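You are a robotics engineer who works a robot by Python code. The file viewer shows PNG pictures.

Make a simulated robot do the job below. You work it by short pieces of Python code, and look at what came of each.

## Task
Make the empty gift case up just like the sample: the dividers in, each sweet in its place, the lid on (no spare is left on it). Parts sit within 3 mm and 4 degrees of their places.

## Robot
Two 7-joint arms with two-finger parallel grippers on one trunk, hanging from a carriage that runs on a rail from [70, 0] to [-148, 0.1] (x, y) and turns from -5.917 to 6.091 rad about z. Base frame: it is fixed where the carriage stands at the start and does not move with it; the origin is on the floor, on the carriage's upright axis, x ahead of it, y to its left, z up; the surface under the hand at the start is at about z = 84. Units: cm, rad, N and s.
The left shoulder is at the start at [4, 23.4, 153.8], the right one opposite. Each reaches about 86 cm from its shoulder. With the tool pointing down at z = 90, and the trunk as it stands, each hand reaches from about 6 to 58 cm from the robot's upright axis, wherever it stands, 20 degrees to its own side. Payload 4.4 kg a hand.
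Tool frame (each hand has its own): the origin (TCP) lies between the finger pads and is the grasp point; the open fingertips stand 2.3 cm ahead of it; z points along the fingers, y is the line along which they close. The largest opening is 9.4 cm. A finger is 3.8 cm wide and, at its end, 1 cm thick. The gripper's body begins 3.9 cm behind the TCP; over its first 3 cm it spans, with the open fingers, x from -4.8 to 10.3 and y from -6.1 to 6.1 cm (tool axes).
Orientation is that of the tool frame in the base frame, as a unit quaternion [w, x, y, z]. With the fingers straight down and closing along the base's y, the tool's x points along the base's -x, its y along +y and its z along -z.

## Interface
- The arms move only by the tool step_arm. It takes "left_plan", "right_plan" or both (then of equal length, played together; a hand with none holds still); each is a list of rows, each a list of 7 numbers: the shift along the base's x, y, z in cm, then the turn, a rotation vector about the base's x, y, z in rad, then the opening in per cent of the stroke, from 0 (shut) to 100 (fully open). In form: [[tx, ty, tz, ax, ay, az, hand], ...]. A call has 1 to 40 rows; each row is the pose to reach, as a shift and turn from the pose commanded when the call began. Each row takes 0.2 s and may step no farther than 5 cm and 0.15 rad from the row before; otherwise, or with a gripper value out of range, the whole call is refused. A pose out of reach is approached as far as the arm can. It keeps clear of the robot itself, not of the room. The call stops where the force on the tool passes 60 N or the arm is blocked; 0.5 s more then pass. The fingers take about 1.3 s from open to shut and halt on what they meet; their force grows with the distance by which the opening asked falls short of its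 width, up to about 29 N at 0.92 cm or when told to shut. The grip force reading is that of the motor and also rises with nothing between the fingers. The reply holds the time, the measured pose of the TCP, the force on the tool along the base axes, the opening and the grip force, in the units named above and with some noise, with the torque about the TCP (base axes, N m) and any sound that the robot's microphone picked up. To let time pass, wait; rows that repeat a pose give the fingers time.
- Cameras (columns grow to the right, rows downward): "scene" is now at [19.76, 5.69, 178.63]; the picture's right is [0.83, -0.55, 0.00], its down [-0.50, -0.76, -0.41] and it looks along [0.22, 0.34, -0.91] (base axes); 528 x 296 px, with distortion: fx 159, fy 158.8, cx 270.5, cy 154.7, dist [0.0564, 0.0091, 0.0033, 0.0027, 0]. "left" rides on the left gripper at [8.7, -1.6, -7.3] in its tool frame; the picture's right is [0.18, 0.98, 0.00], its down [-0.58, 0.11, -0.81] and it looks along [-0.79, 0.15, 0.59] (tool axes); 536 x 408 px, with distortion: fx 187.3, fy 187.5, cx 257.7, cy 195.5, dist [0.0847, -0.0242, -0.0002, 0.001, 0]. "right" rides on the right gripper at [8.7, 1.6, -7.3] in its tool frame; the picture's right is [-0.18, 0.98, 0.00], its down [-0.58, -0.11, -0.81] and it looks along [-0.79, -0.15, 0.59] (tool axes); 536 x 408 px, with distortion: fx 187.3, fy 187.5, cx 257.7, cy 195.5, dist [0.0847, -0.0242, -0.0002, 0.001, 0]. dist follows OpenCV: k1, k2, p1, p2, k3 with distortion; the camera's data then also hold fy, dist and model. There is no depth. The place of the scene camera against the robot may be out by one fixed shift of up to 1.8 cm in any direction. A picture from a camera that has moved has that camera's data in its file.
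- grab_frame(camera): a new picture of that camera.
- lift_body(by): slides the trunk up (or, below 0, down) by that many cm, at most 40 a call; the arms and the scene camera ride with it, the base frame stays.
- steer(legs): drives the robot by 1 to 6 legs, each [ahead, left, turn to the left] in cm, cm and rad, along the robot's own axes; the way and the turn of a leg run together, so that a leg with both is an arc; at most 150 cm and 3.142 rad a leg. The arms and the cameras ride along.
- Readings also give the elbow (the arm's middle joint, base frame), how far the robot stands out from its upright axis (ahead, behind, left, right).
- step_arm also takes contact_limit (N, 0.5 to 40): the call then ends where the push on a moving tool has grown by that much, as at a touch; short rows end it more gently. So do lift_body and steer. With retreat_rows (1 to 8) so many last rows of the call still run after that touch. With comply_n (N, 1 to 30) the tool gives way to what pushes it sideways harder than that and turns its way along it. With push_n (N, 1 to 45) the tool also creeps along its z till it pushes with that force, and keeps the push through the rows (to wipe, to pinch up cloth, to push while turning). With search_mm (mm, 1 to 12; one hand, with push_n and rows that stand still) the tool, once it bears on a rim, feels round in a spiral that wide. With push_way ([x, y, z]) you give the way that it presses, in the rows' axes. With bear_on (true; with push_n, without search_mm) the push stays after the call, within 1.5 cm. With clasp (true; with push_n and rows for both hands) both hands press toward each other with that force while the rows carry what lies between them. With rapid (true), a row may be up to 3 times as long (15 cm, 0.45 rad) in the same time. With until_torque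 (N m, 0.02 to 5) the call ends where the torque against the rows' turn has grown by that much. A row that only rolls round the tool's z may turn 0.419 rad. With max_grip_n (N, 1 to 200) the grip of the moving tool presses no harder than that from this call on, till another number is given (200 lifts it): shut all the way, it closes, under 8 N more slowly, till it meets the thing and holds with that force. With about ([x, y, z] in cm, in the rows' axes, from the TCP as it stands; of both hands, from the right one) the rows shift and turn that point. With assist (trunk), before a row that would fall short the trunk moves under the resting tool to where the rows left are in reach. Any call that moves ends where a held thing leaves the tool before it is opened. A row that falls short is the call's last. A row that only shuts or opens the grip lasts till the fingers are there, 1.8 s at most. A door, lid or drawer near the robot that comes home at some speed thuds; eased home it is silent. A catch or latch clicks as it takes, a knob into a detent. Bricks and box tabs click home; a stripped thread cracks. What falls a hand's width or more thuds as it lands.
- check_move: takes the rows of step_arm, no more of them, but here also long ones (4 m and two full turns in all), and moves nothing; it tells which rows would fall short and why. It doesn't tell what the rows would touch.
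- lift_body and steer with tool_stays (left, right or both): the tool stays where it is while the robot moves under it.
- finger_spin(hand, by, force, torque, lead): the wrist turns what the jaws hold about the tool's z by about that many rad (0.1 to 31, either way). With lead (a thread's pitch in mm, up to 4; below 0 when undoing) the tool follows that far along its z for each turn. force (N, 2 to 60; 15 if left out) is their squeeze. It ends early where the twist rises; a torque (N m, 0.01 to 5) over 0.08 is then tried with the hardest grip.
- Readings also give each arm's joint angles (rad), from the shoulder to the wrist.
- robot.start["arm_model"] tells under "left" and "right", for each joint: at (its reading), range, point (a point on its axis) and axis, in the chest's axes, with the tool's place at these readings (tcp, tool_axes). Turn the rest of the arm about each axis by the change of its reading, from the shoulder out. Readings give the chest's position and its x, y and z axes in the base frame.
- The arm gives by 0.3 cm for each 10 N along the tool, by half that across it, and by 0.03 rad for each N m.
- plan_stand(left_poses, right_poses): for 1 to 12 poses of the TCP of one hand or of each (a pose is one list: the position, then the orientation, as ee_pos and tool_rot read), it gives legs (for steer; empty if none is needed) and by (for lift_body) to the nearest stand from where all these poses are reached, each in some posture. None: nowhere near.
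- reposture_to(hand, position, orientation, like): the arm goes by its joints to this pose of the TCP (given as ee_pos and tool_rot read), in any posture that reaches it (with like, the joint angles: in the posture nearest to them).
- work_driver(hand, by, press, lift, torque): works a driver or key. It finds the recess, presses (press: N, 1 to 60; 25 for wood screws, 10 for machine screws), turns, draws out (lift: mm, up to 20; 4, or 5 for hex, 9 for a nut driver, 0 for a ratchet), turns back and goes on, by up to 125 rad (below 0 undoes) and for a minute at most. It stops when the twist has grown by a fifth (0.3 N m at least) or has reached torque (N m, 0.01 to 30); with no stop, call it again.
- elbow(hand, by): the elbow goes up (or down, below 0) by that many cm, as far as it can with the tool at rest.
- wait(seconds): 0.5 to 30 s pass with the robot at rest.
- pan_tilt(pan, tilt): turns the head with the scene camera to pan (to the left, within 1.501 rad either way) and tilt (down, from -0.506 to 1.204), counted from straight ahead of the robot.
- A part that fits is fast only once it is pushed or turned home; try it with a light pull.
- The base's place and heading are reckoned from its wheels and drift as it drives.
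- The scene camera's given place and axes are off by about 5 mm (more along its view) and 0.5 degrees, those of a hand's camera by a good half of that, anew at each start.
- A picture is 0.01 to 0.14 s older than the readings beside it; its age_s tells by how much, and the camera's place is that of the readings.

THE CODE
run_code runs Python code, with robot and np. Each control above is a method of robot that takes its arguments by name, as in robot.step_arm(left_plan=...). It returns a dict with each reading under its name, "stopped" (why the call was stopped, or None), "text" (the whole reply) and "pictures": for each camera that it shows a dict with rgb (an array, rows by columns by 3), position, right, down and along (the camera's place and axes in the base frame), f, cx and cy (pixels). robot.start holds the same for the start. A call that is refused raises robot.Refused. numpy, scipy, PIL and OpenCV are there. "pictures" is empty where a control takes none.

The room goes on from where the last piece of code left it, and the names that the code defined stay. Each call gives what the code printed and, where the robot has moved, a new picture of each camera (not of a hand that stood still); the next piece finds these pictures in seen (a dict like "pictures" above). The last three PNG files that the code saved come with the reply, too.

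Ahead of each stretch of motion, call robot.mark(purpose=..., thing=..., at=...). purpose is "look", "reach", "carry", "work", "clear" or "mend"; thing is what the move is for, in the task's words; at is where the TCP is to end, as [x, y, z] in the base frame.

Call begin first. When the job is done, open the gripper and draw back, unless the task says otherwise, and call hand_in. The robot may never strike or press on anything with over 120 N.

Request:
begin()

```text
The code runs in /workdir/runs/start0.
t: 0.0
left_ee_pos: [46.79, 36.33, 109.97]
left_tool_rot: [0.0, 0.0, 1.0, 0.0]
left_wrist_force: [-0.3, 0.0, 0.3]
left_moment: [0.01, 0.01, -0.01]
left_finger_gap: 9.41
left_gripper_force: 0.1
left_joint angles: [0.216, 0.339, 0.007, 1.641, 0.344, -1.855, 0.017]
left_elbow: [14.74, 35.62, 120.14]
right_ee_pos: [56.16, -4.04, 115.28]
right_tool_rot: [0.0, 0.0, 1.0, 0.0]
right_wrist_force: [-0.7, 0.3, -0.2]
right_moment: [-0.01, 0.0, -0.05]
right_finger_gap: 9.4
right_gripper_force: 0.0
right_joint angles: [0.803, 0.14, -0.92, 1.279, 0.691, -1.717, 0.808]
right_elbow: [32.05, -26.35, 128.98]
trunk travel left (down, up): [-67.5, 9.5]
robot x, y, heading: [0.29, 0.2, -0.002]
stands out: [61.6, 9.4, 42.5, 34.4]
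chest position: [0.0, -0.01, 153.81]
chest axes: [[1.0, 0.0, 0.0], [0.0, 1.0, 0.0], [0.0, 0.0, 1.0]]
head pan, tilt: [0.988, 1.152]
at 0 s; pictures: scene, right, left
```

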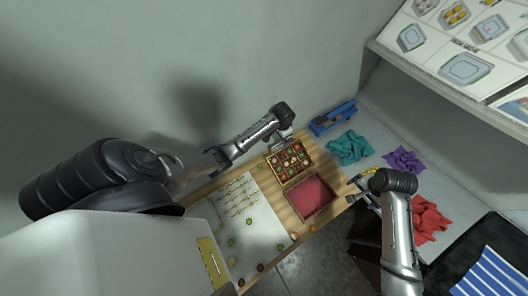

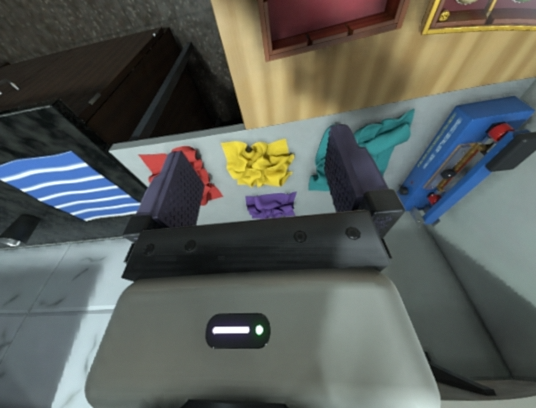

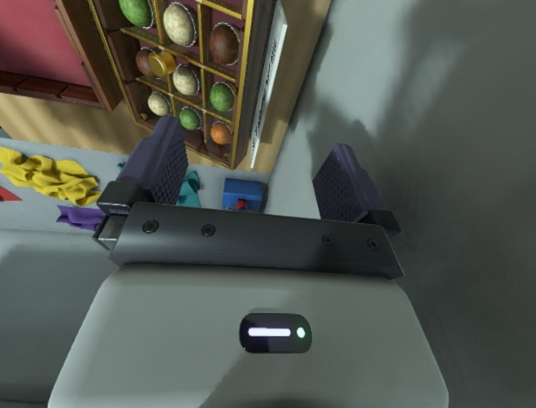

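```python
import cv2, json
from PIL import Image
print(robot.start.keys())
for k,v in robot.start['pictures'].items():
    print(k,{a:(b if a!='rgb' else b.shape) for a,b in v.items()})
print(robot.start['arm_model'])
def save(name,img,crop=None,s=3):
    if crop: 
        x0,y0,x1,y1=crop; img=img[y0:y1,x0:x1]
    img=cv2.resize(img,None,fx=s,fy=s,interpolation=cv2.INTER_CUBIC)
    Image.fromarray(img).save(name)
P=robot.start['pictures']
save('a.png',P['scene']['rgb'],(170,110,370,296),6)
save('b.png',P['left']['rgb'],(0,0,330,220),4)
save('c.png',P['scene']['rgb'],None,3)
```

```text
dict_keys(['stopped', 'text', 't', 'left_ee_pos', 'left_tool_rot', 'left_wrist_force', 'left_moment', 'left_finger_gap', 'left_gripper_force', 'left_joint angles', 'left_elbow', 'right_ee_pos', 'right_tool_rot', 'right_wrist_force', 'right_moment', 'right_finger_gap', 'right_gripper_force', 'right_joint angles', 'right_elbow', 'trunk travel left (down, up)', 'robot x, y, heading', 'stands out', 'chest position', 'chest axes', 'head pan, tilt', 'pictures', 'arm_model'])
scene {'position': array([ 19.76,   5.69, 178.63]), 'right': array([ 0.8348, -0.5505,  0.    ]), 'down': array([-0.5029, -0.7625, -0.407 ]), 'along': array([ 0.2241,  0.3398, -0.9134]), 'f': 159.0, 'cx': 270.5, 'cy': 154.7, 'fy': 158.8, 'dist': array([0.0564, 0.0091, 0.0033, 0.0027, 0.    ]), 'model': 'radial', 'age_s': 0.076, 'rgb': (296, 528, 3)}
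right {'position': array([ 47.36,  -2.36, 122.55]), 'right': array([ 0.1833,  0.9831, -0.    ]), 'down': array([ 0.5804, -0.1082,  0.8071]), 'along': array([ 0.7935, -0.1479, -0.5904]), 'f': 187.3, 'cx': 257.7, 'cy': 195.5, 'fy': 187.5, 'dist': array([ 0.0847, -0.0242, -0.0002,  0.001 ,  0.    ]), 'model': 'radial', 'age_s': 0.088, 'rgb': (408, 536, 3)}
left {'position': array([ 37.82,  34.75, 117.37]), 'right': array([-0.184 ,  0.9829,  0.0011]), 'down': array([0.5825, 0.1081, 0.8056]), 'along': array([ 0.7917,  0.149 , -0.5925]), 'f': 187.3, 'cx': 257.7, 'cy': 195.5, 'fy': 187.5, 'dist': array([ 0.0847, -0.0242, -0.0002,  0.001 ,  0.    ]), 'model': 'radial', 'age_s': 0.075, 'rgb': (408, 536, 3)}
{'left': {'at': [0.21642, 0.33842, 0.00681, 1.64026, 0.34313, -1.85511, 0.01745], 'range': [[-1.15192, 2.96706], [-0.40143, 2.56563], [-2.56563, 2.56563], [0.03491, 2.51327], [-2.86234, 2.86234], [-2.00713, 2.00713], [-3.00197, 3.00197]], 'point': [[4.0, 16.14, 0.0], [4.0, 23.44, 0.0], [6.28, 27.17, -10.35], [14.64, 35.89, -33.82], [25.48, 36.75, -33.73], [46.72, 36.38, -27.52], [46.72, 36.38, -33.02]], 'axis': [[0.0, -1.0, 0.0], [0.9767, 0.0, 0.2147], [-0.2025, -0.3321, 0.9213], [0.0779, -0.9432, -0.3229], [-0.9598, 0.0167, -0.2804], [-0.0174, -0.9998, 0.0], [0.0002, 0.0, 1.0]], 'slides': [False, False, False, False, False, False, False], 'tcp': [46.72, 36.38, -43.72], 'tool_axes': [[-1.0, 0.0, 0.0002], [0.0, 1.0, 0.0], [-0.0002, 0.0, -1.0]]}, 'right': {'at': [0.80198, 0.13945, -0.92014, 1.2795, 0.69045, -1.71688, 0.80739], 'range': [[-1.15192, 2.96706], [-0.40143, 2.56563], [-2.56563, 2.56563], [0.03491, 2.51327], [-2.86234, 2.86234], [-2.00713, 2.00713], [-3.00197, 3.00197]], 'point': [[4.0, -16.14, 0.0], [4.0, -23.43, 0.0], [12.0, -25.0, -7.73], [32.22, -26.17, -24.66], [41.03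, -19.85, -25.53], [56.17, -4.03, -22.3], [56.17, -4.03, -27.8]], 'axis': [[0.0, -1.0, 0.0], [-0.6952, 0.0, -0.7188], [0.7118, -0.139, -0.6885], [0.4926, -0.5999, 0.6304], [0.684, 0.7148, 0.1457], [0.7224, -0.6914, 0.0005], [0.0005, -0.0002, -1.0]], 'slides': [False, False, False, False, False, False, False], 'tcp': [56.18, -4.04, -38.5], 'tool_axes': [[-1.0, 0.0001, -0.0005], [0.0001, 1.0, -0.0002], [0.0005, -0.0002, -1.0]]}}
at 0 s; pictures: a.png, b.png, c.png
```

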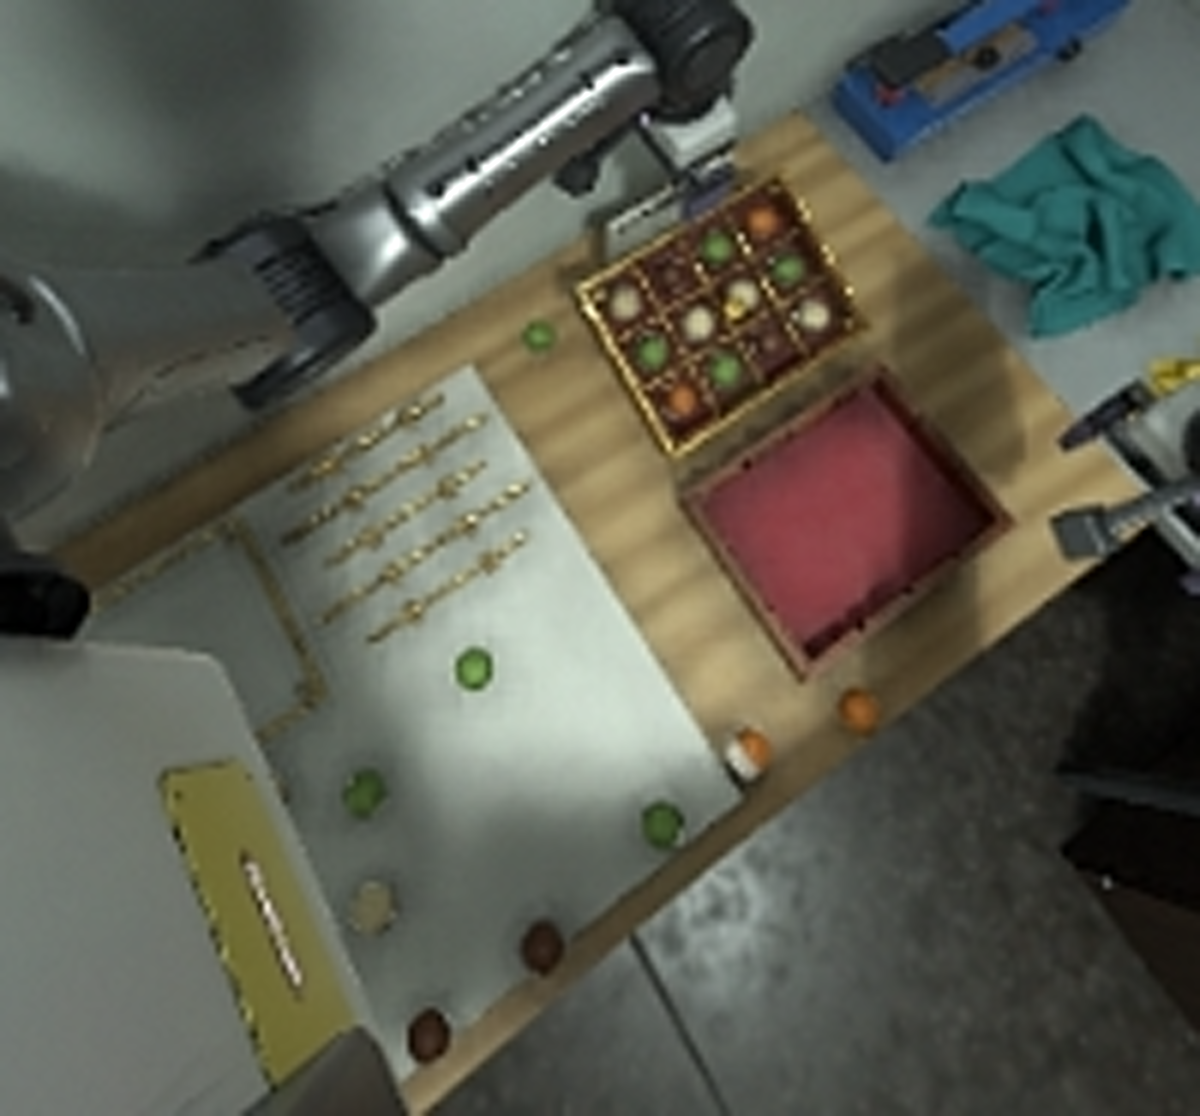

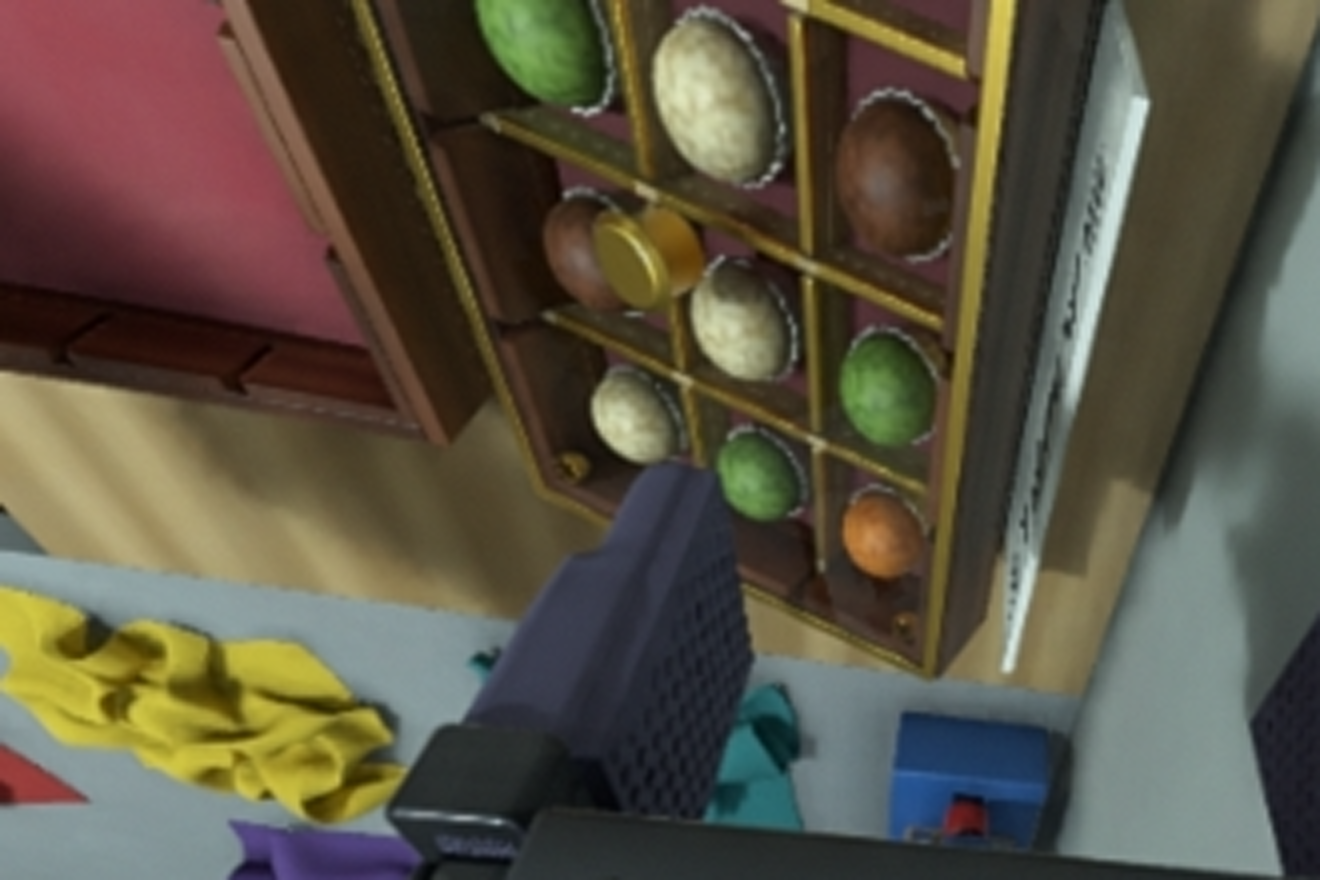

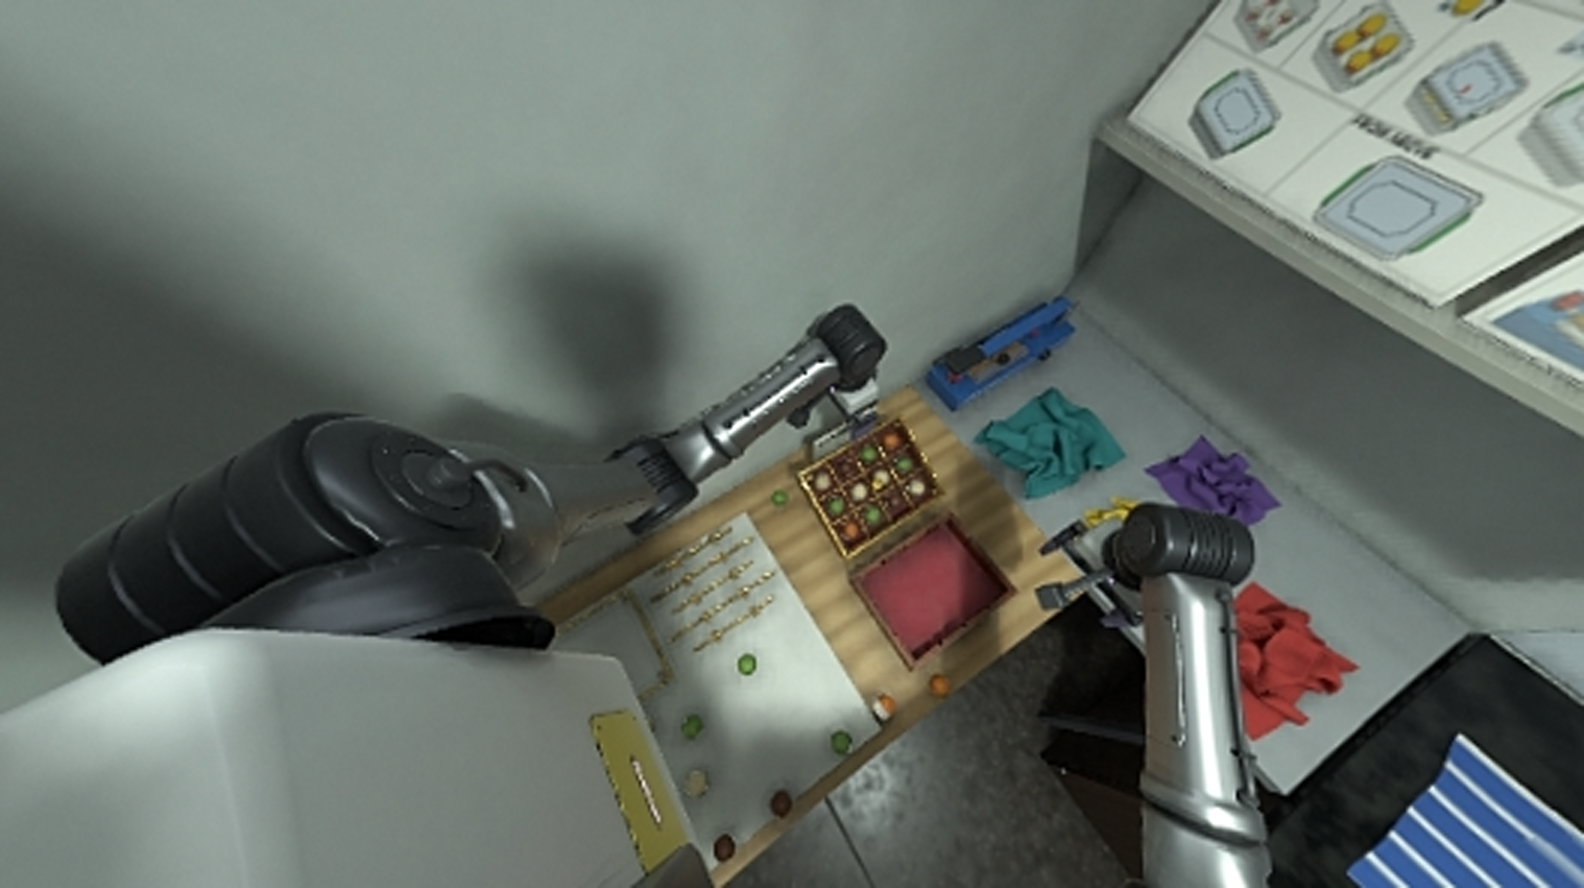

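```python
from scipy.spatial.transform import Rotation as Rot
def KD(p):
    return np.array([[p['f'],0,p['cx']],[0,p['fy'],p['cy']],[0,0,1.]]),np.array(p['dist'],float)
def Rc(p): return np.array([p['right'],p['down'],p['along']],float)
def proj(p,X):
    X=np.asarray(X,float); sh=X.shape[:-1]; X=X.reshape(-1,3)
    c=(X-p['position'])@Rc(p).T
    x=c[:,0]/c[:,2]; y=c[:,1]/c[:,2]; r2=x*x+y*y
    k1,k2,p1,p2,k3=p['dist']
    d=1+k1*r2+k2*r2**2+k3*r2**3
    xd=x*d+2*p1*x*y+p2*(r2+2*x*x); yd=y*d+p1*(r2+2*y*y)+2*p2*x*y
    uv=np.stack([p['f']*xd+p['cx'],p['fy']*yd+p['cy']],1)
    uv[(c[:,2]<=0)|(r2>4.2)]=-1e4
    return uv.reshape(sh+(2,))
def ray(p,uv):
    K,D=KD(p)
    u=cv2.undistortPointsIter(np.array(uv,float).reshape(-1,1,2),K,D,None,None,(3,100,1e-10)).reshape(-1,2)
    d=np.c_[u,np.ones(len(u))]@Rc(p)
    return d/np.linalg.norm(d,axis=1,keepdims=True)
def onz(p,uv,z):
    d=ray(p,uv); t=(z-p['position'][2])/d[:,2]
    r=p['position']+d*t[:,None]
    return r[0] if np.ndim(uv)==1 else r
def tri(obs):
    A=np.zeros((3,3));b=np.zeros(3)
    for p,uv in obs:
        d=ray(p,uv)[0]; M=np.eye(3)-np.outer(d,d); A+=M; b+=M@p['position']
    X=np.linalg.solve(A,b)
    return X,[np.round(proj(p,X)-np.array(uv),1) for p,uv in obs]
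def ortho(p,z,xr,yr,s=12,name=None,grid=5):
    xs=np.arange(xr[0],xr[1],1/s); ys=np.arange(yr[1],yr[0],-1/s)
    X,Y=np.meshgrid(xs,ys)
    uv=proj(p,np.stack([X,Y,np.full_like(X,z)],-1)).astype(np.float32)
    im=cv2.remap(p['rgb'],uv[...,0],uv[...,1],cv2.INTER_CUBIC)
    im=np.ascontiguousarray(im)
    if grid:
        ov=im.copy()
        for x in np.arange(np.ceil(xr[0]/grid)*grid,xr[1],grid):
            c=int(round((x-xr[0])*s)); cv2.line(ov,(c,0),(c,im.shape[0]),(0,255,255),1); cv2.putText(im,'%g'%x,(c+2,12),0,0.45,(255,255,0),1);cv2.putText(ov,'%g'%x,(c+2,12),0,0.45,(255,255,0),1)
        for y in np.arange(np.ceil(yr[0]/grid)*grid,yr[1],grid):
            c=int(round((yr[1]-y)*s)); cv2.line(ov,(0,c),(im.shape[1],c),(0,255,255),1); cv2.putText(im,'%g'%y,(2,c-2),0,0.45,(255,255,0),1);cv2.putText(ov,'%g'%y,(2,c-2),0,0.45,(255,255,0),1)
        im=cv2.addWeighted(im,0.75,ov,0.25,0)
    if name: Image.fromarray(im).save(name)
    return im
P0=robot.start['pictures']
ortho(P0['scene'],84,(-25,75),(-10,55),14,'a.png')
ortho(P0['left'],88,(30,70),(10,50),25,'b.png')
save('c.png',P0['right']['rgb'],(180,0,536,160),4)
```

```text
at 0 s; pictures: a.png, b.png, c.png
```

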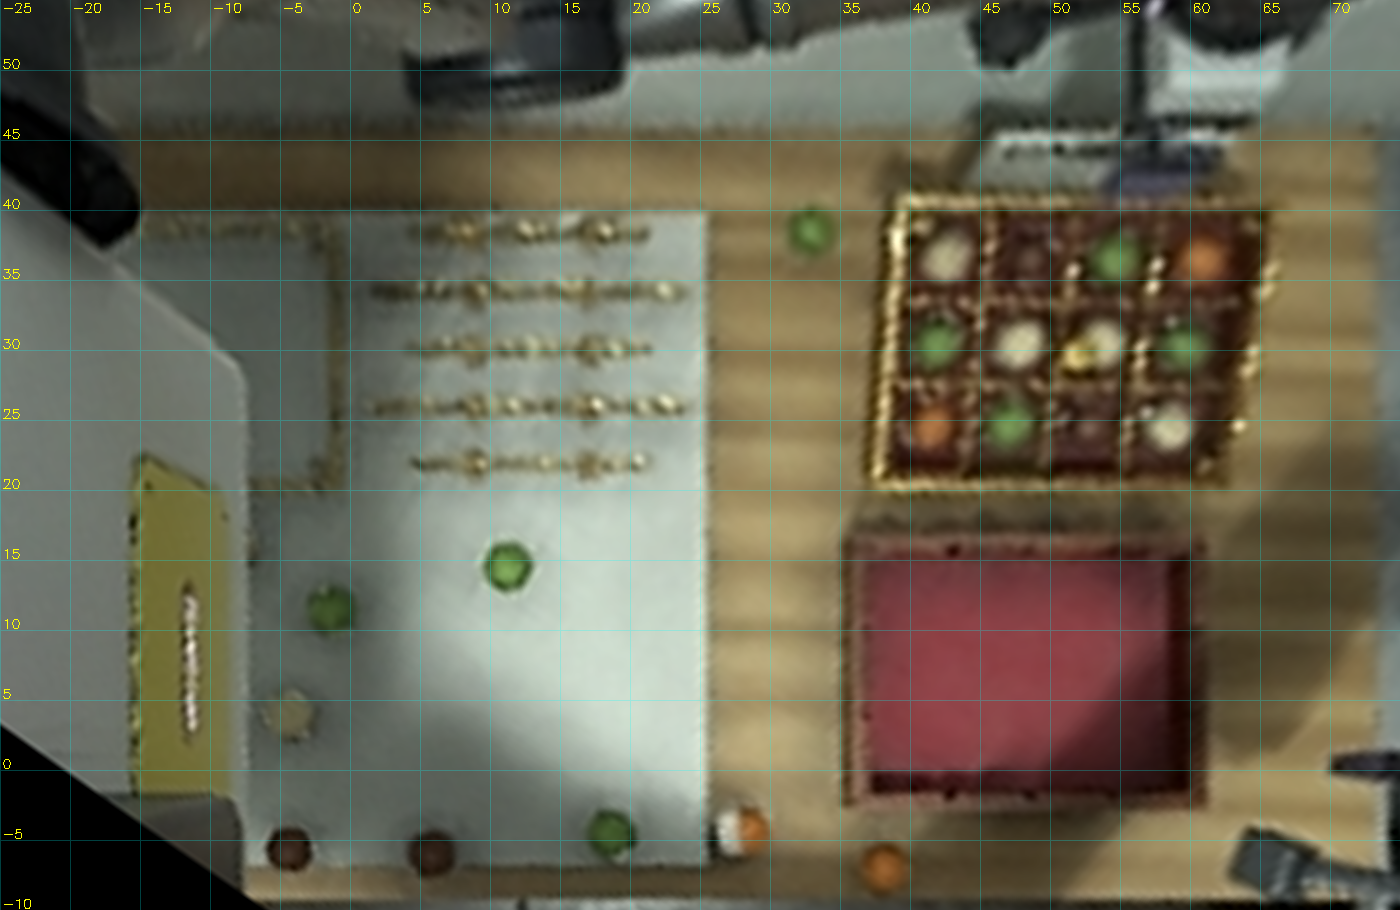

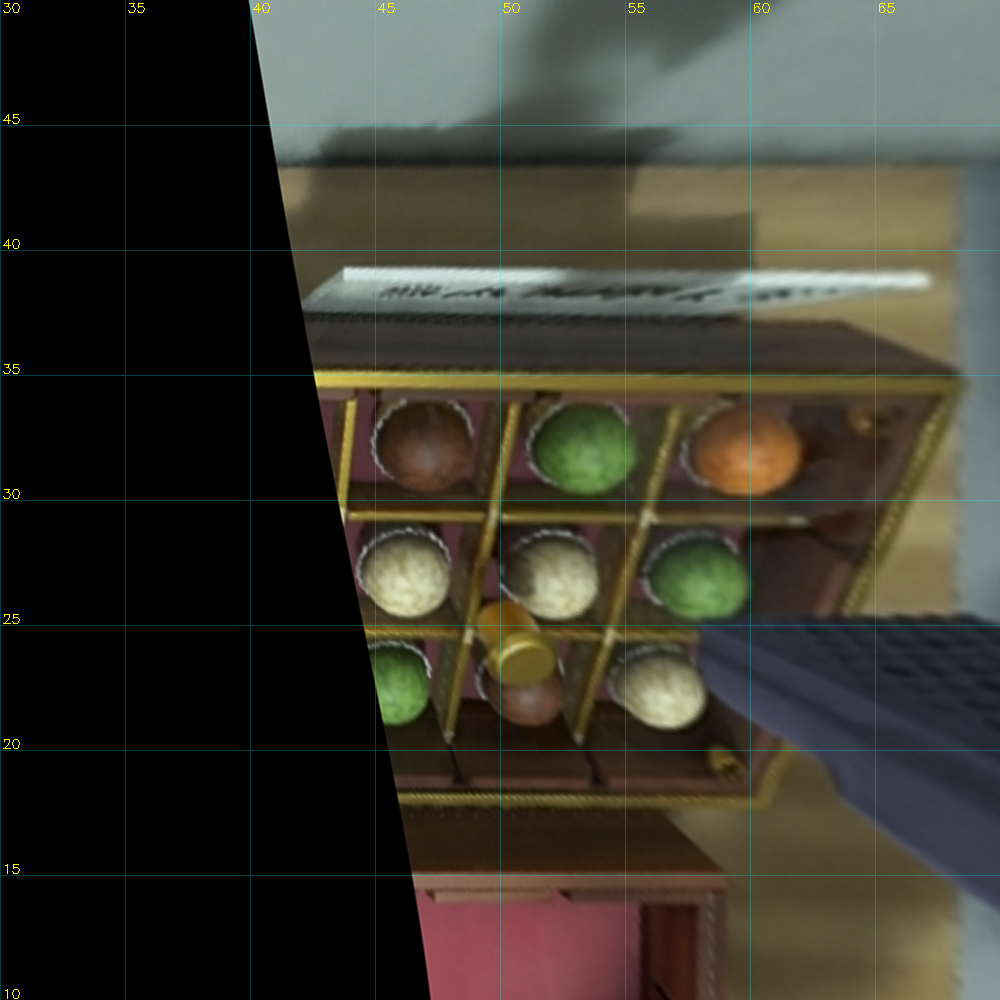

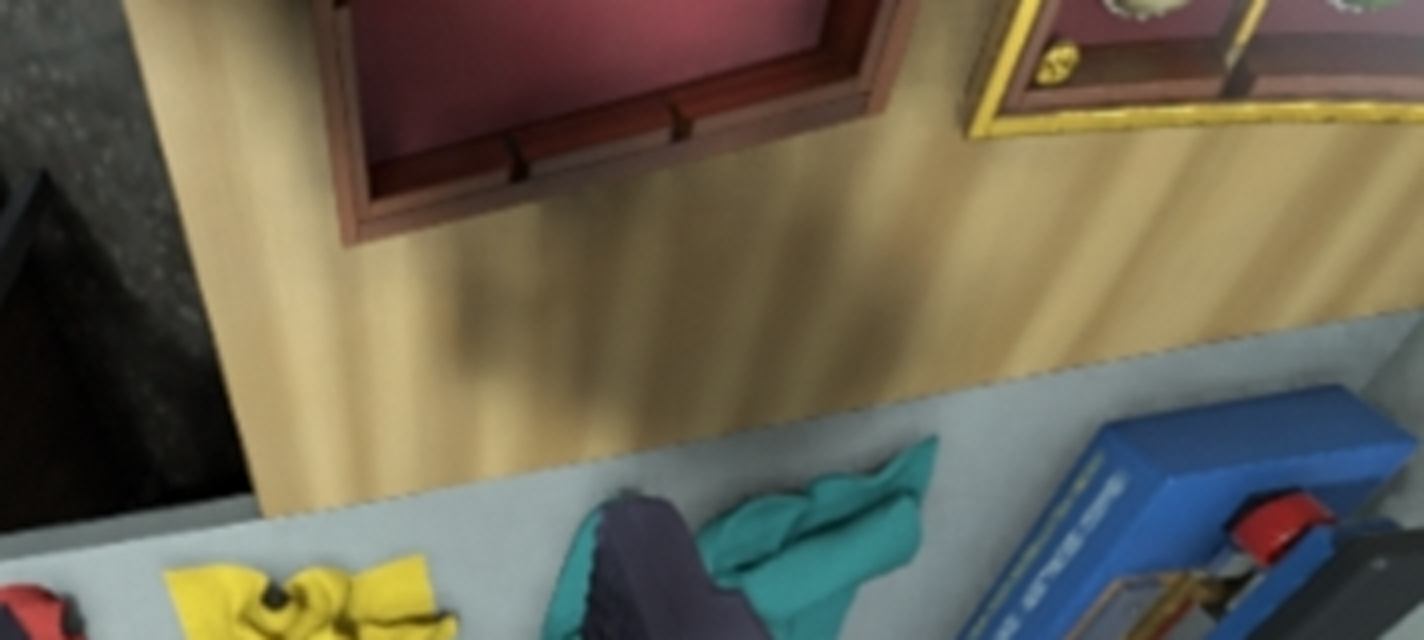

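```python
def grab(cam,n=1):
    ps=[robot.grab_frame(camera=cam)['pictures'][cam] for _ in range(n)]
    p=dict(ps[-1])
    p['rgb']=np.clip(np.mean([q['rgb'].astype(float) for q in ps],0)+0.5,0,255).astype(np.uint8)
    for k in ['position','right','down','along']:
        p[k]=np.mean([q[k] for q in ps],0)
    p['std']=np.std([q['position'] for q in ps],0)
    return p
S0=grab('scene',6); L0=grab('left',6); R0=grab('right',6)
print(S0['std'],L0['std'],R0['std'])
ortho(S0,86,(-10,40),(-10,45),22,'a.png',grid=0)
AM=robot.start['arm_model']
def fk(hand,q):
    m=AM[hand]; R=np.eye(3); t=np.zeros(3); pts=[]
    for i in range(7):
        p=np.array(m['point'][i]); a=np.array(m['axis'][i]); a=a/np.linalg.norm(a)
        pts.append(R@p+t)
        Ri=Rot.from_rotvec(a*(q[i]-m['at'][i])).as_matrix()
        t=t+R@(p-Ri@p); R=R@Ri
    return R@np.array(m['tcp'])+t, R@np.array(m['tool_axes']).T, np.array(pts)
for h in ['left','right']:
    print(fk(h,np.zeros(7)))
r=robot.check_move(left_plan=[[-35,0,-20,0,0,0,50]])
print(r['text'])
r=robot.check_move(right_plan=[[-44,40,-25,0,0,0,50]])
print(r['text'])
```

```text
[0. 0. 0.] [0. 0. 0.] [7.10542736e-15 0.00000000e+00 0.00000000e+00]
(array([  4.00896871,  23.43985016, -86.19302886]), array([[-1.00000001e+00,  1.43649522e-04, -3.64518308e-05],
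       [ 1.43644679e-04,  9.99999981e-01,  1.32920394e-04],
       [ 3.64709241e-05,  1.32915154e-04, -1.00000001e+00]]), array([[  4.        ,  16.14      ,   0.        ],
       [  4.        ,  23.44      ,   0.        ],
       [  4.00428567,  23.43987909, -11.2353808 ],
       [  7.12943101,  23.43783251, -37.44611071],
       [  4.00070182,  23.43500989, -47.86073243],
       [  4.00631939,  23.43767812, -69.99302922],
       [  4.00721874,  23.43842822, -75.4930291 ]]))
(array([  4.02019538, -23.4347834 , -86.1969759 ]), array([[-1.00000012e+00,  7.00948499e-05,  1.22332530e-04],
       [ 7.01937268e-05,  1.00000002e+00, -9.19694499e-06],
       [-1.22313174e-04, -9.23836904e-06, -1.00000014e+00]]), array([[  4.        , -16.14      ,   0.        ],
       [  4.        , -23.43      ,   0.        ],
       [  4.00647653, -23.43848101, -11.23466449],
       [  7.13946096, -23.42872551, -37.4458551 ],
       [  4.00829351, -23.42850361, -47.86272557],
       [  4.01467002, -23.42952187, -69.99697185],
       [  4.01423619, -23.42682513, -75.49697117]]))
every row is in reach
right hand would fall short: row 1 (row 1: the arm would meet the robot's body; short by 23.6 cm and 0.0 rad; no clear posture reaches the last pose from here; with assist the robot looks for a place from which the rows are in reach)
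at 0 s; pictures: scene, a.png
```

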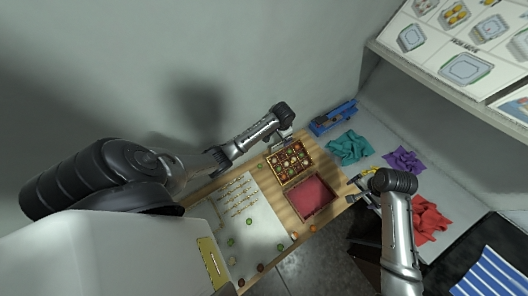

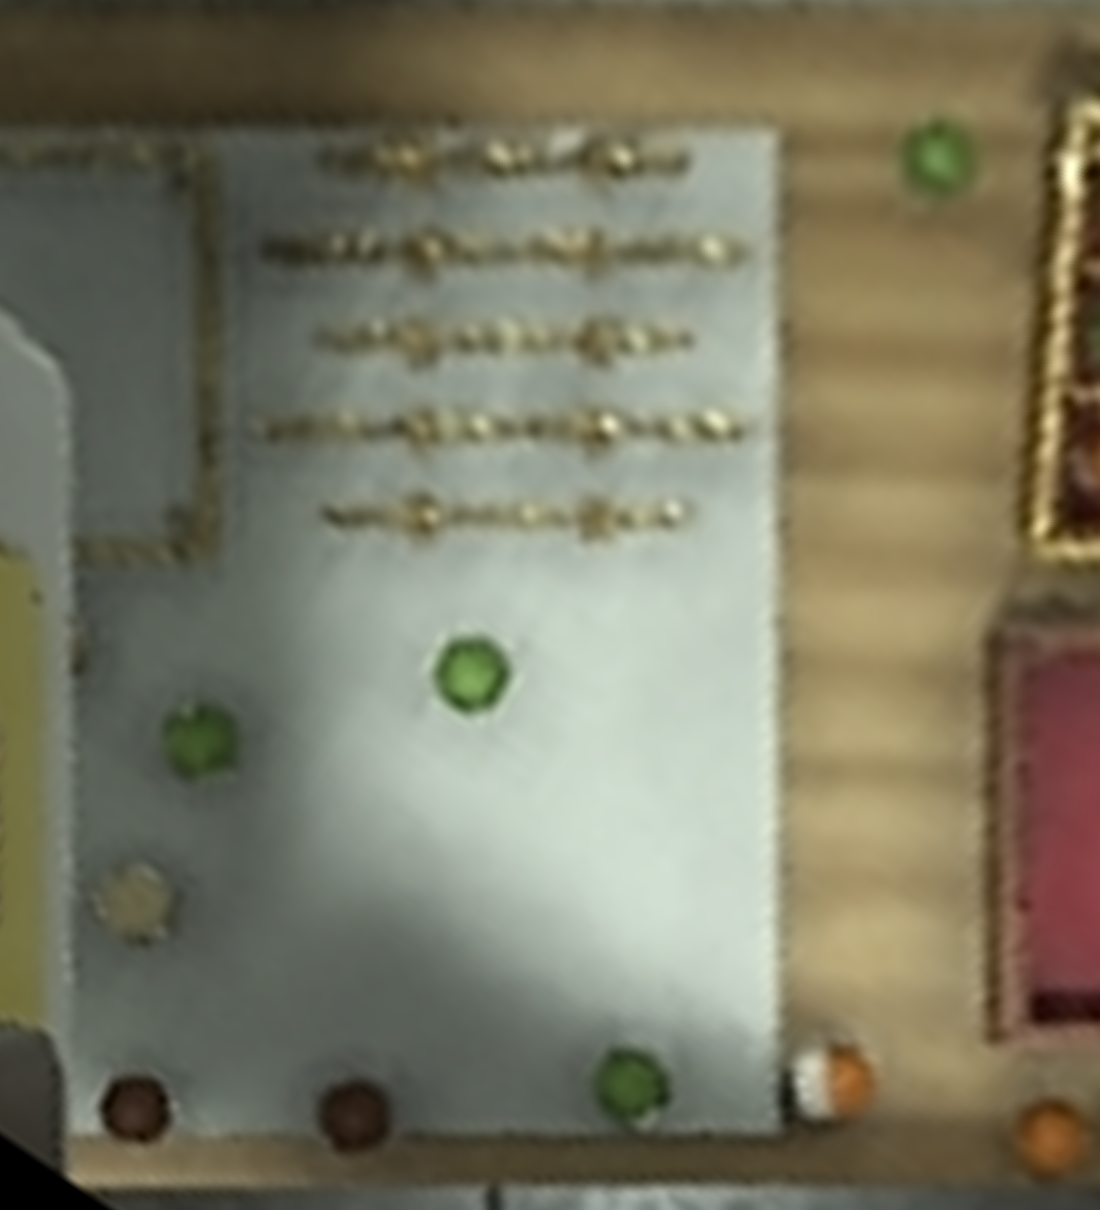

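```python
from scipy.spatial.transform import Slerp
from scipy.optimize import least_squares
ST=dict(robot.start); LOG=[]
def q2R(q): return Rot.from_quat([q[1],q[2],q[3],q[0]])
def R2q(R): q=R.as_quat(); return [q[3],q[0],q[1],q[2]]
RD=q2R([0,0,1,0])
def ori(yaw=0,pitch=0):
    # yaw about base z; pitch about the closing axis (positive: fingers point ahead, away from the camera side)
    return Rot.from_rotvec([0,0,yaw])*Rot.from_rotvec([0,-pitch,0])*RD
def pos(h='right'): return np.array(ST[h+'_ee_pos'],float)
def rot(h='right'): return q2R(ST[h+'_tool_rot'])
GR={'left':100.,'right':100.}
def upd(r):
    for k,v in r.items():
        if k not in('pictures',): ST[k]=v
    LOG.append(r); return r
def path(h,wps,v=4.0,w=0.12,n=None,blend=3.0):
    """wps: list of (pos,rot or None,grip or None); rounded corners, eased ends"""
    p0,R0=pos(h),rot(h)
    Ps=[p0];Rs=[R0];Gs=[GR[h]]
    for wp in wps:
        Ps.append(np.array(wp[0],float)); Rs.append(wp[1] if len(wp)>1 and wp[1] is not None else Rs[-1]); Gs.append(wp[2] if len(wp)>2 and wp[2] is not None else Gs[-1])
    c=[0]
    for i in range(1,len(Ps)):
        c.append(c[-1]+max(np.linalg.norm(Ps[i]-Ps[i-1])/v,(Rs[i]*Rs[i-1].inv()).magnitude()/w,1e-3))
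    c=np.array(c); T=c[-1]
    if n is None: n=int(np.ceil(T))+2
    # trapezoid speed
    sp=np.minimum(1,np.minimum((np.arange(n)+0.7)/2.0,(n-np.arange(n)-0.3)/2.0)); s=np.cumsum(sp)/sp.sum()*T
    Pa=np.array(Ps); sl=Slerp(c,Rot.concatenate(Rs))
    rows=[]
    for si in s:
        si=min(si,T)
        hw=min(blend/v,si,T-si)
        ss=np.linspace(si-hw,si+hw,9)
        p=np.array([np.interp(ss,c,Pa[:,k]).mean() for k in range(3)])
        rv=(sl(si)*R0.inv()).as_rotvec()
        rows.append([*(p-p0),*rv,float(np.interp(si,c,Gs))])
    return [[float(x) for x in r] for r in rows]
def brief(r,h='right'):
    R=rot(h); e=(R*RD.inv()).as_euler('ZYX')
    print('t',r.get('t'),'stop',r.get('stopped'),'pos',ST[h+'_ee_pos'],'ypr',np.round(e,4),'F',ST[h+'_wrist_force'],'M',ST[h+'_moment'],'gap',ST[h+'_finger_gap'],'gf',ST[h+'_gripper_force'],'elbow',ST[h+'_elbow'],'q',ST[h+'_joint angles'],'chest',ST['chest position'])
    for l in r['text'].split('\n'):
        if not any(l.startswith(k) for k in ['t:','left_','right_','trunk travel','robot x','stands out','chest ','head pan']): print('   >',l)
def move(h,wps,v=4.0,w=0.12,n=None,blend=3.0,check=True,**kw):
    rows=path(h,wps,v,w,n,blend)
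    if check:
        c=robot.check_move(**{h+'_plan':rows})['text']
        if 'every row is in reach' not in c: raise RuntimeError(c)
    r=upd(robot.step_arm(**{h+'_plan':rows},**kw)); GR[h]=rows[-1][6]
    brief(r,h); return r
def ik(hand,p,R,q0,chest,head):
    Rz=Rot.from_rotvec([0,0,head]).as_matrix()
    pc=Rz.T@(np.array(p)-chest); Rt=Rz.T@R.as_matrix(); rg=np.array(AM[hand]['range'])
    def f(q):
        t,Rr,_=fk(hand,q); return np.r_[t-pc,30*Rot.from_matrix(Rr@Rt.T).as_rotvec(),0.05*(q-q0)]
    s=least_squares(f,np.clip(q0,rg[:,0]+.01,rg[:,1]-.01),bounds=(rg[:,0],rg[:,1]))
    return s.x,np.linalg.norm(s.fun[:6]),Rz@fk(hand,s.x)[2][3]+chest
q=np.array(ST['left_joint angles'])
for p in [(35,30,109),(26,26,108),(20,23,107)]:
    q,e,el=ik('left',p,ori(0),q,np.array([0,0,153.8]),0); print(p,q.round(2),round(e,2),el.round(1))
lr=path('left',[((21,23,107),ori(0))],n=16); rr=path('right',[((22,-22,107),ori(-np.pi/2))],n=16)
print(robot.check_move(left_plan=lr,right_plan=rr)['text'])
poses=[[12,36,88]+R2q(ori(0)),[12,22,88]+R2q(ori(0)),[47,7,88]+R2q(ori(0)),[55,10,88]+R2q(ori(1.57)),[-5,-5,87]+R2q(ori(0)),[-13,30,88]+R2q(ori(0))]
print(robot.plan_stand(right_poses=poses)['text'])
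```

```text
(35, 30, 109) [-0.1   0.27 -0.01  2.02  0.28 -1.9   0.13] 0.0 [  3.4  33.3 117.6]
(26, 26, 108) [-0.35  0.23 -0.07  2.22  0.2  -1.84  0.19] 0.0 [ -5.7  31.6 118.4]
(20, 23, 107) [-0.52  0.2  -0.14  2.3   0.1  -1.75  0.24] 0.0 [-11.7  30.3 120.4]
every row is in reach
legs: [[-7.45, 0.0, 0.0], [0.0, 0.0, 1.047]]
by: -20.0
at 0 s; pictures: scene
```

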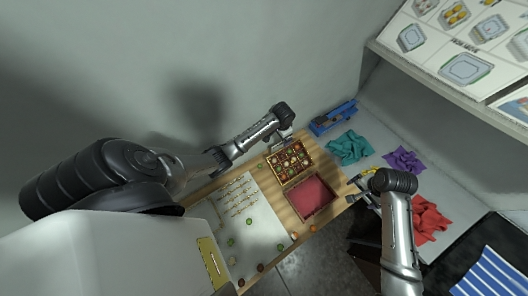

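```python
robot.mark(purpose='reach',thing='dividers',at=[14,22,107])
lr=path('left',[((33,28,109),ori(0))],n=9); rr=path('right',[((39,-8,110),ori(-0.5),60)],n=9)
r=upd(robot.step_arm(left_plan=lr,right_plan=rr)); GR['right']=60
brief(r,'left');brief(r,'right')
L1=grab('left',4);R1=grab('right',4)
save('a.png',L1['rgb'],(0,0,400,230),3.5)
save('b.png',R1['rgb'],(136,0,536,230),3.5)
```

```text
t 2.8 stop None pos [32.84, 28.08, 109.01] ypr [0. 0. 0.] F [0.5, -0.2, 0.3] M [0.03, -0.02, -0.02] gap 9.41 gf 0.1 elbow [1.64, 32.77, 117.25] q [-0.152, 0.251, -0.045, 2.086, 0.257, -1.906, 0.171] chest [0.0, -0.0, 153.81]
   > left joints allow a turn about the tool's z of: [4.014, -1.396]
   > right joints allow a turn about the tool's z of: [2.269, -5.236]
t 2.8 stop None pos [38.91, -8.09, 110.09] ypr [-0.5011 -0.0039  0.001 ] F [0.0, -0.2, -0.4] M [-0.01, 0.0, -0.04] gap 5.63 gf 0.3 elbow [18.7, -33.23, 120.84] q [0.365, 0.326, -0.867, 1.859, 0.499, -1.824, 1.445] chest [0.0, -0.0, 153.81]
   > left joints allow a turn about the tool's z of: [4.014, -1.396]
   > right joints allow a turn about the tool's z of: [2.269, -5.236]
at 3 s; pictures: scene, right, left, a.png, b.png
```

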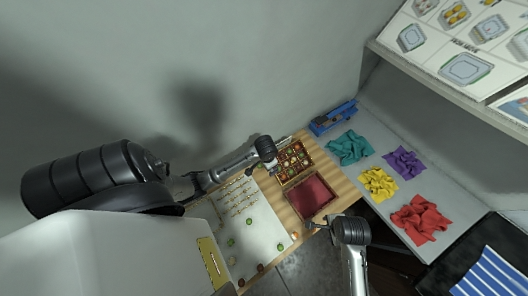

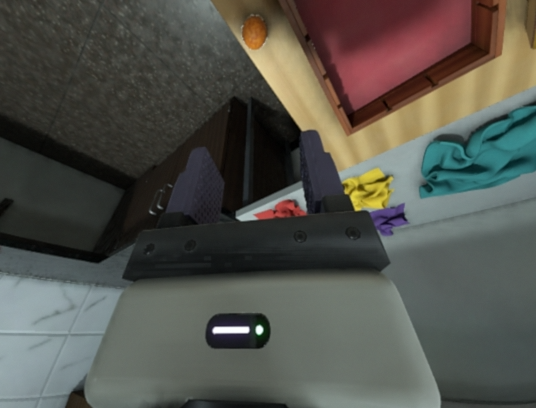

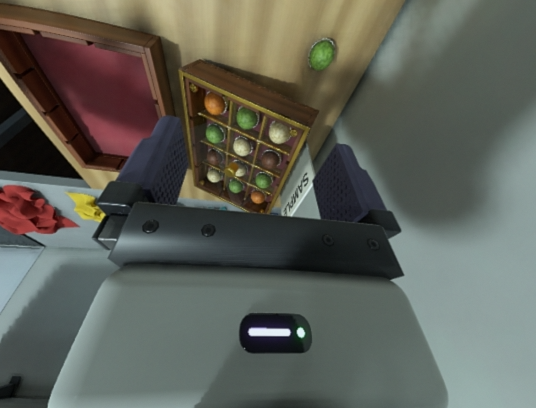

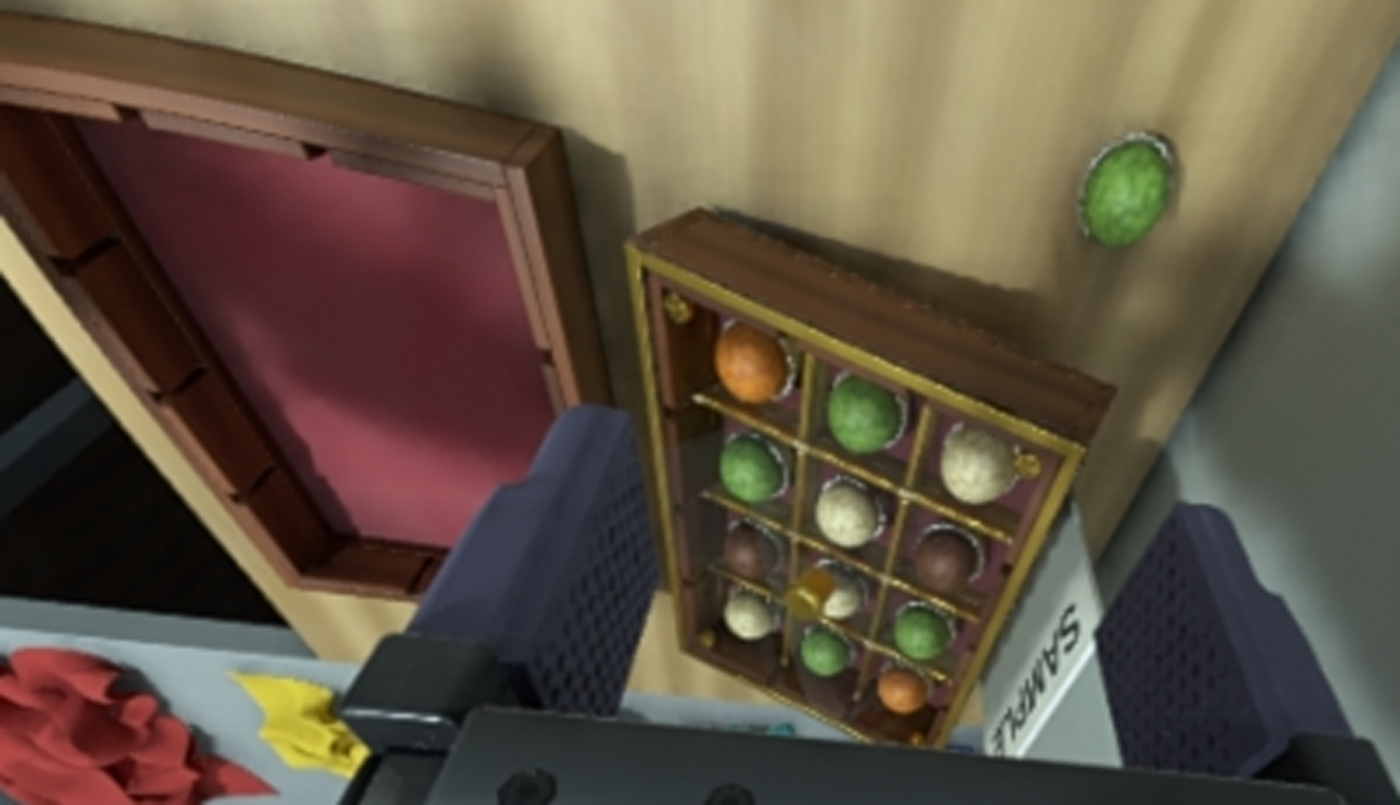

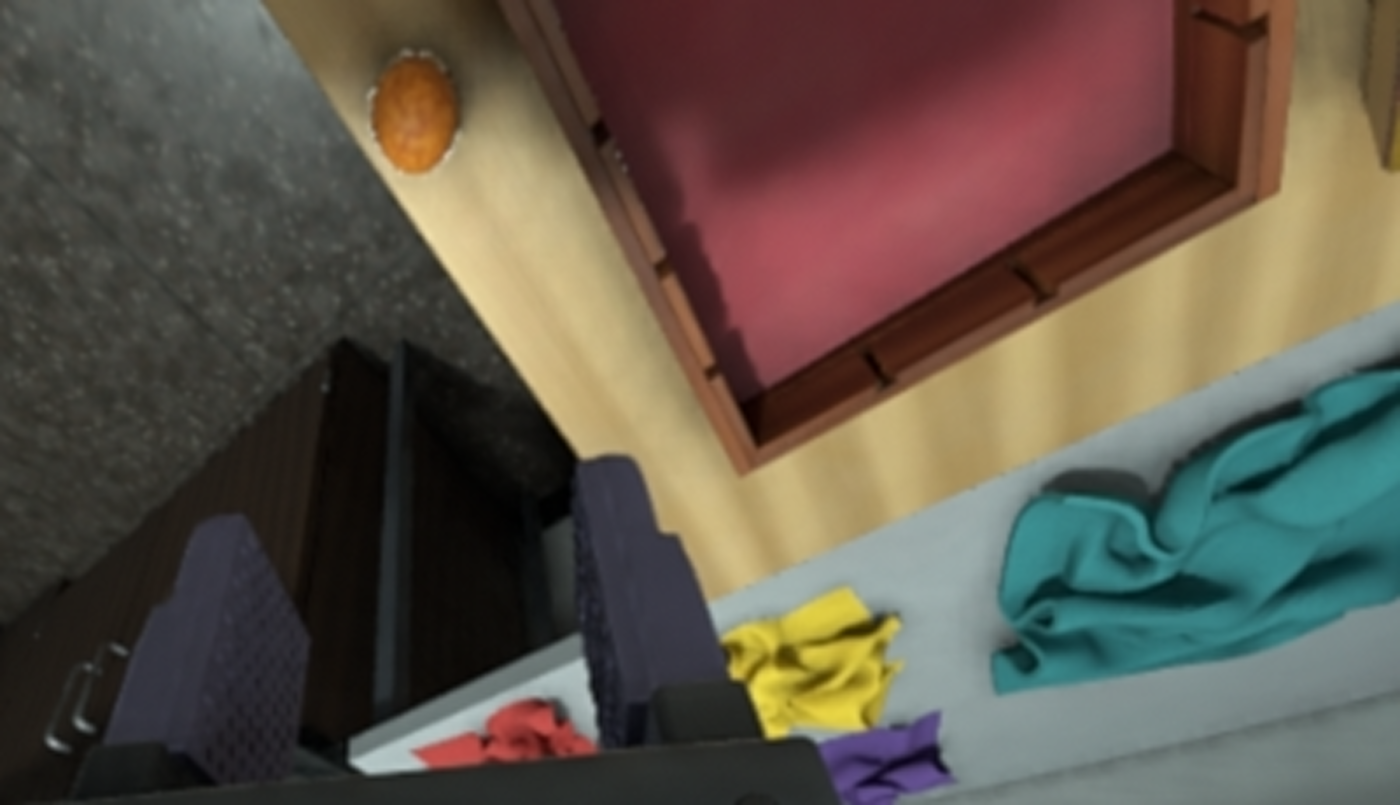

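```python
def follow(hand,q,pts,chest,head,pr=True):
    out=[]
    p0,R0,_=fk(hand,q); Rz=Rot.from_rotvec([0,0,head]); p0=Rz.apply(p0)+chest; R0=Rz*Rot.from_matrix(R0)
    for p,R in pts:
        p=np.array(p,float); sl=Slerp([0,1],Rot.concatenate([R0,R]))
        for s in np.linspace(0,1,7)[1:]:
            q,e,el=ik(hand,p0+(p-p0)*s,sl(s),q,chest,head)
        p0,R0=p,R
        if pr: print(p,q.round(2),round(e,2),el.round(0))
    return q
for head,x0,zc in [(1.2,-8,148),(1.4,-8,148),(1.05,-8,145)]:
    print(head,x0,zc)
    q=follow('right',np.array(ST['right_joint angles']),[((26,-20,109),ori(-head))],np.array([0,0,153.8]),0)
    follow('right',q,[((12,25,88),ori(0)),((12,33,88),ori(0)),((45,7,88),ori(0)),((51,7,88),ori(1.57)),((12,36.5,88),ori(0)),((54,12,88),ori(0.8)),((-4,-5,87),ori(0.8)),((-12,29,88),ori(1.0))],np.array([x0,0,zc]),head)
```

```text
1.2 -8 148
[ 26. -20. 109.] [-0.14  0.56 -0.57  2.24  0.39 -1.78  1.98] 0.0 [  2. -42. 121.]
[12. 25. 88.] [ 0.01  0.25 -0.76  1.61  0.19 -1.45  1.95] 0.0 [ 23.  -5. 111.]
[12. 33. 88.] [ 0.18  0.14 -0.74  1.39  0.23 -1.43  1.89] 0.0 [ 21.   3. 112.]
[45.  7. 88.] [-0.28  0.89 -0.39  1.56  0.78 -1.    1.48] 0.0 [ 40. -19. 124.]
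[51.  7. 88.] [-0.04  1.06 -0.73  1.4   1.03 -0.81 -0.13] 0.0 [ 45. -15. 128.]
[12.  36.5 88. ] [ 0.21  0.02 -0.61  1.26  0.14 -1.43  1.77] 0.0 [ 18.   5. 112.]
[54. 12. 88.] [-0.01  0.86 -0.42  1.23  0.93 -1.03  0.4 ] 0.0 [ 42. -12. 123.]
[-4. -5. 87.] [-0.74  0.21 -0.79  1.79 -0.42 -1.15  1.32] 0.0 [ 12. -29. 119.]
[-12.  29.  88.] [-0.04 -0.33 -0.76  1.18 -0.27 -1.39  1.03] 0.0 [  3.   1. 113.]
1.4 -8 148
[ 26. -20. 109.] [-0.18  0.5  -0.5   2.24  0.35 -1.81  2.11] 0.0 [  1. -40. 120.]
[12. 25. 88.] [-0.11  0.34 -0.63  1.72  0.2  -1.42  2.05] 0.0 [ 26.  -3. 112.]
[12. 33. 88.] [ 0.07  0.26 -0.62  1.53  0.25 -1.44  1.99] 0.0 [ 24.   4. 112.]
[45.  7. 88.] [-0.61  0.96 -0.23  1.61  0.81 -0.81  1.63] 0.0 [ 44. -15. 128.]
[51.  7. 88.] [-0.37  1.19 -0.65  1.45  1.09 -0.56  0.04] 0.0 [ 49.  -9. 133.]
[12.  36.5 88. ] [ 0.1   0.14 -0.5   1.42  0.18 -1.45  1.87] 0.0 [ 21.   6. 111.]
[54. 12. 88.] [-0.36  0.98 -0.26  1.31  1.06 -0.85  0.5 ] 0.0 [ 45. -10. 127.]
[-4. -5. 87.] [-0.87  0.07 -0.63  1.77 -0.5  -1.05  1.34] 0.0 [ 12. -27. 122.]
[-12.  29.  88.] [-0.11 -0.31 -0.57  1.31 -0.32 -1.4   1.02] 0.0 [  3.   1. 113.]
1.05 -8 145
[ 26. -20. 109.] [-0.11  0.6  -0.61  2.24  0.42 -1.76  1.88] 0.0 [  3. -43. 122.]
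[12. 25. 88.] [ 0.09  0.2  -0.84  1.63  0.2  -1.54  1.88] 0.0 [ 21.  -6. 108.]
[12. 33. 88.] [ 0.25  0.06 -0.82  1.38  0.22 -1.51  1.84] 0.0 [ 20.   2. 109.]
[45.  7. 88.] [-0.1   0.84 -0.45  1.6   0.75 -1.18  1.4 ] 0.0 [ 38. -21. 119.]
[51.  7. 88.] [ 0.14  0.99 -0.77  1.44  0.97 -1.   -0.2 ] 0.0 [ 43. -18. 123.]
[12.  36.5 88. ] [ 0.27 -0.07 -0.69  1.25  0.12 -1.5   1.72] 0.0 [ 17.   5. 110.]
[54. 12. 88.] [ 0.19  0.78 -0.5   1.26  0.85 -1.18  0.36] 0.0 [ 40. -14. 118.]
[-4. -5. 87.] [-0.67  0.31 -0.92  1.91 -0.38 -1.28  1.27] 0.0 [ 12. -31. 115.]
[-12.  29.  88.] [-0.03 -0.34 -0.9   1.21 -0.23 -1.47  1.  ] 0.0 [  2.   0. 111.]
at 3 s; pictures: none, as the robot has not moved
```

```python
lr=path('left',[((19,24,107),ori(0))],n=8); rr=path('right',[((25,-14,108),ori(-1.2),35)],n=8)
print(robot.check_move(left_plan=lr,right_plan=rr)['text'])
r=upd(robot.step_arm(left_plan=lr,right_plan=rr)); GR['right']=35
brief(r,'left');brief(r,'right'); print(ST['stands out'])
L2=grab('left',4);R2=grab('right',4)
save('a.png',L2['rgb'],(100,0,450,200),4)
ortho(L2,86,(10,30),(15,42),40,'b.png')
```

```text
every row is in reach
t 5.4 stop None pos [19.09, 23.99, 107.13] ypr [0. 0. 0.] F [0.3, -0.3, -0.7] M [-0.01, -0.04, -0.01] gap 9.41 gf 0.0 elbow [-12.62, 31.39, 121.33] q [-0.557, 0.222, -0.117, 2.32, 0.126, -1.735, 0.237] chest [0.0, -0.01, 153.78]
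   > left joints allow a turn about the tool's z of: [5.061, -0.873]
   > right joints allow a turn about the tool's z of: [1.745, -6.283]
t 5.4 stop None pos [25.08, -13.89, 107.93] ypr [-1.2026  0.005   0.0038] F [-0.7, -0.3, -0.6] M [0.03, -0.04, 0.0] gap 3.29 gf 0.1 elbow [3.13, -37.42, 119.11] q [-0.101, 0.436, -0.698, 2.201, 0.272, -1.819, 2.042] chest [0.0, -0.01, 153.78]
   > left joints allow a turn about the tool's z of: [5.061, -0.873]
   > right joints allow a turn about the tool's z of: [1.745, -6.283]
[30.6, 19.8, 37.4, 45.3]
at 5 s; pictures: scene, right, left, a.png, b.png
```

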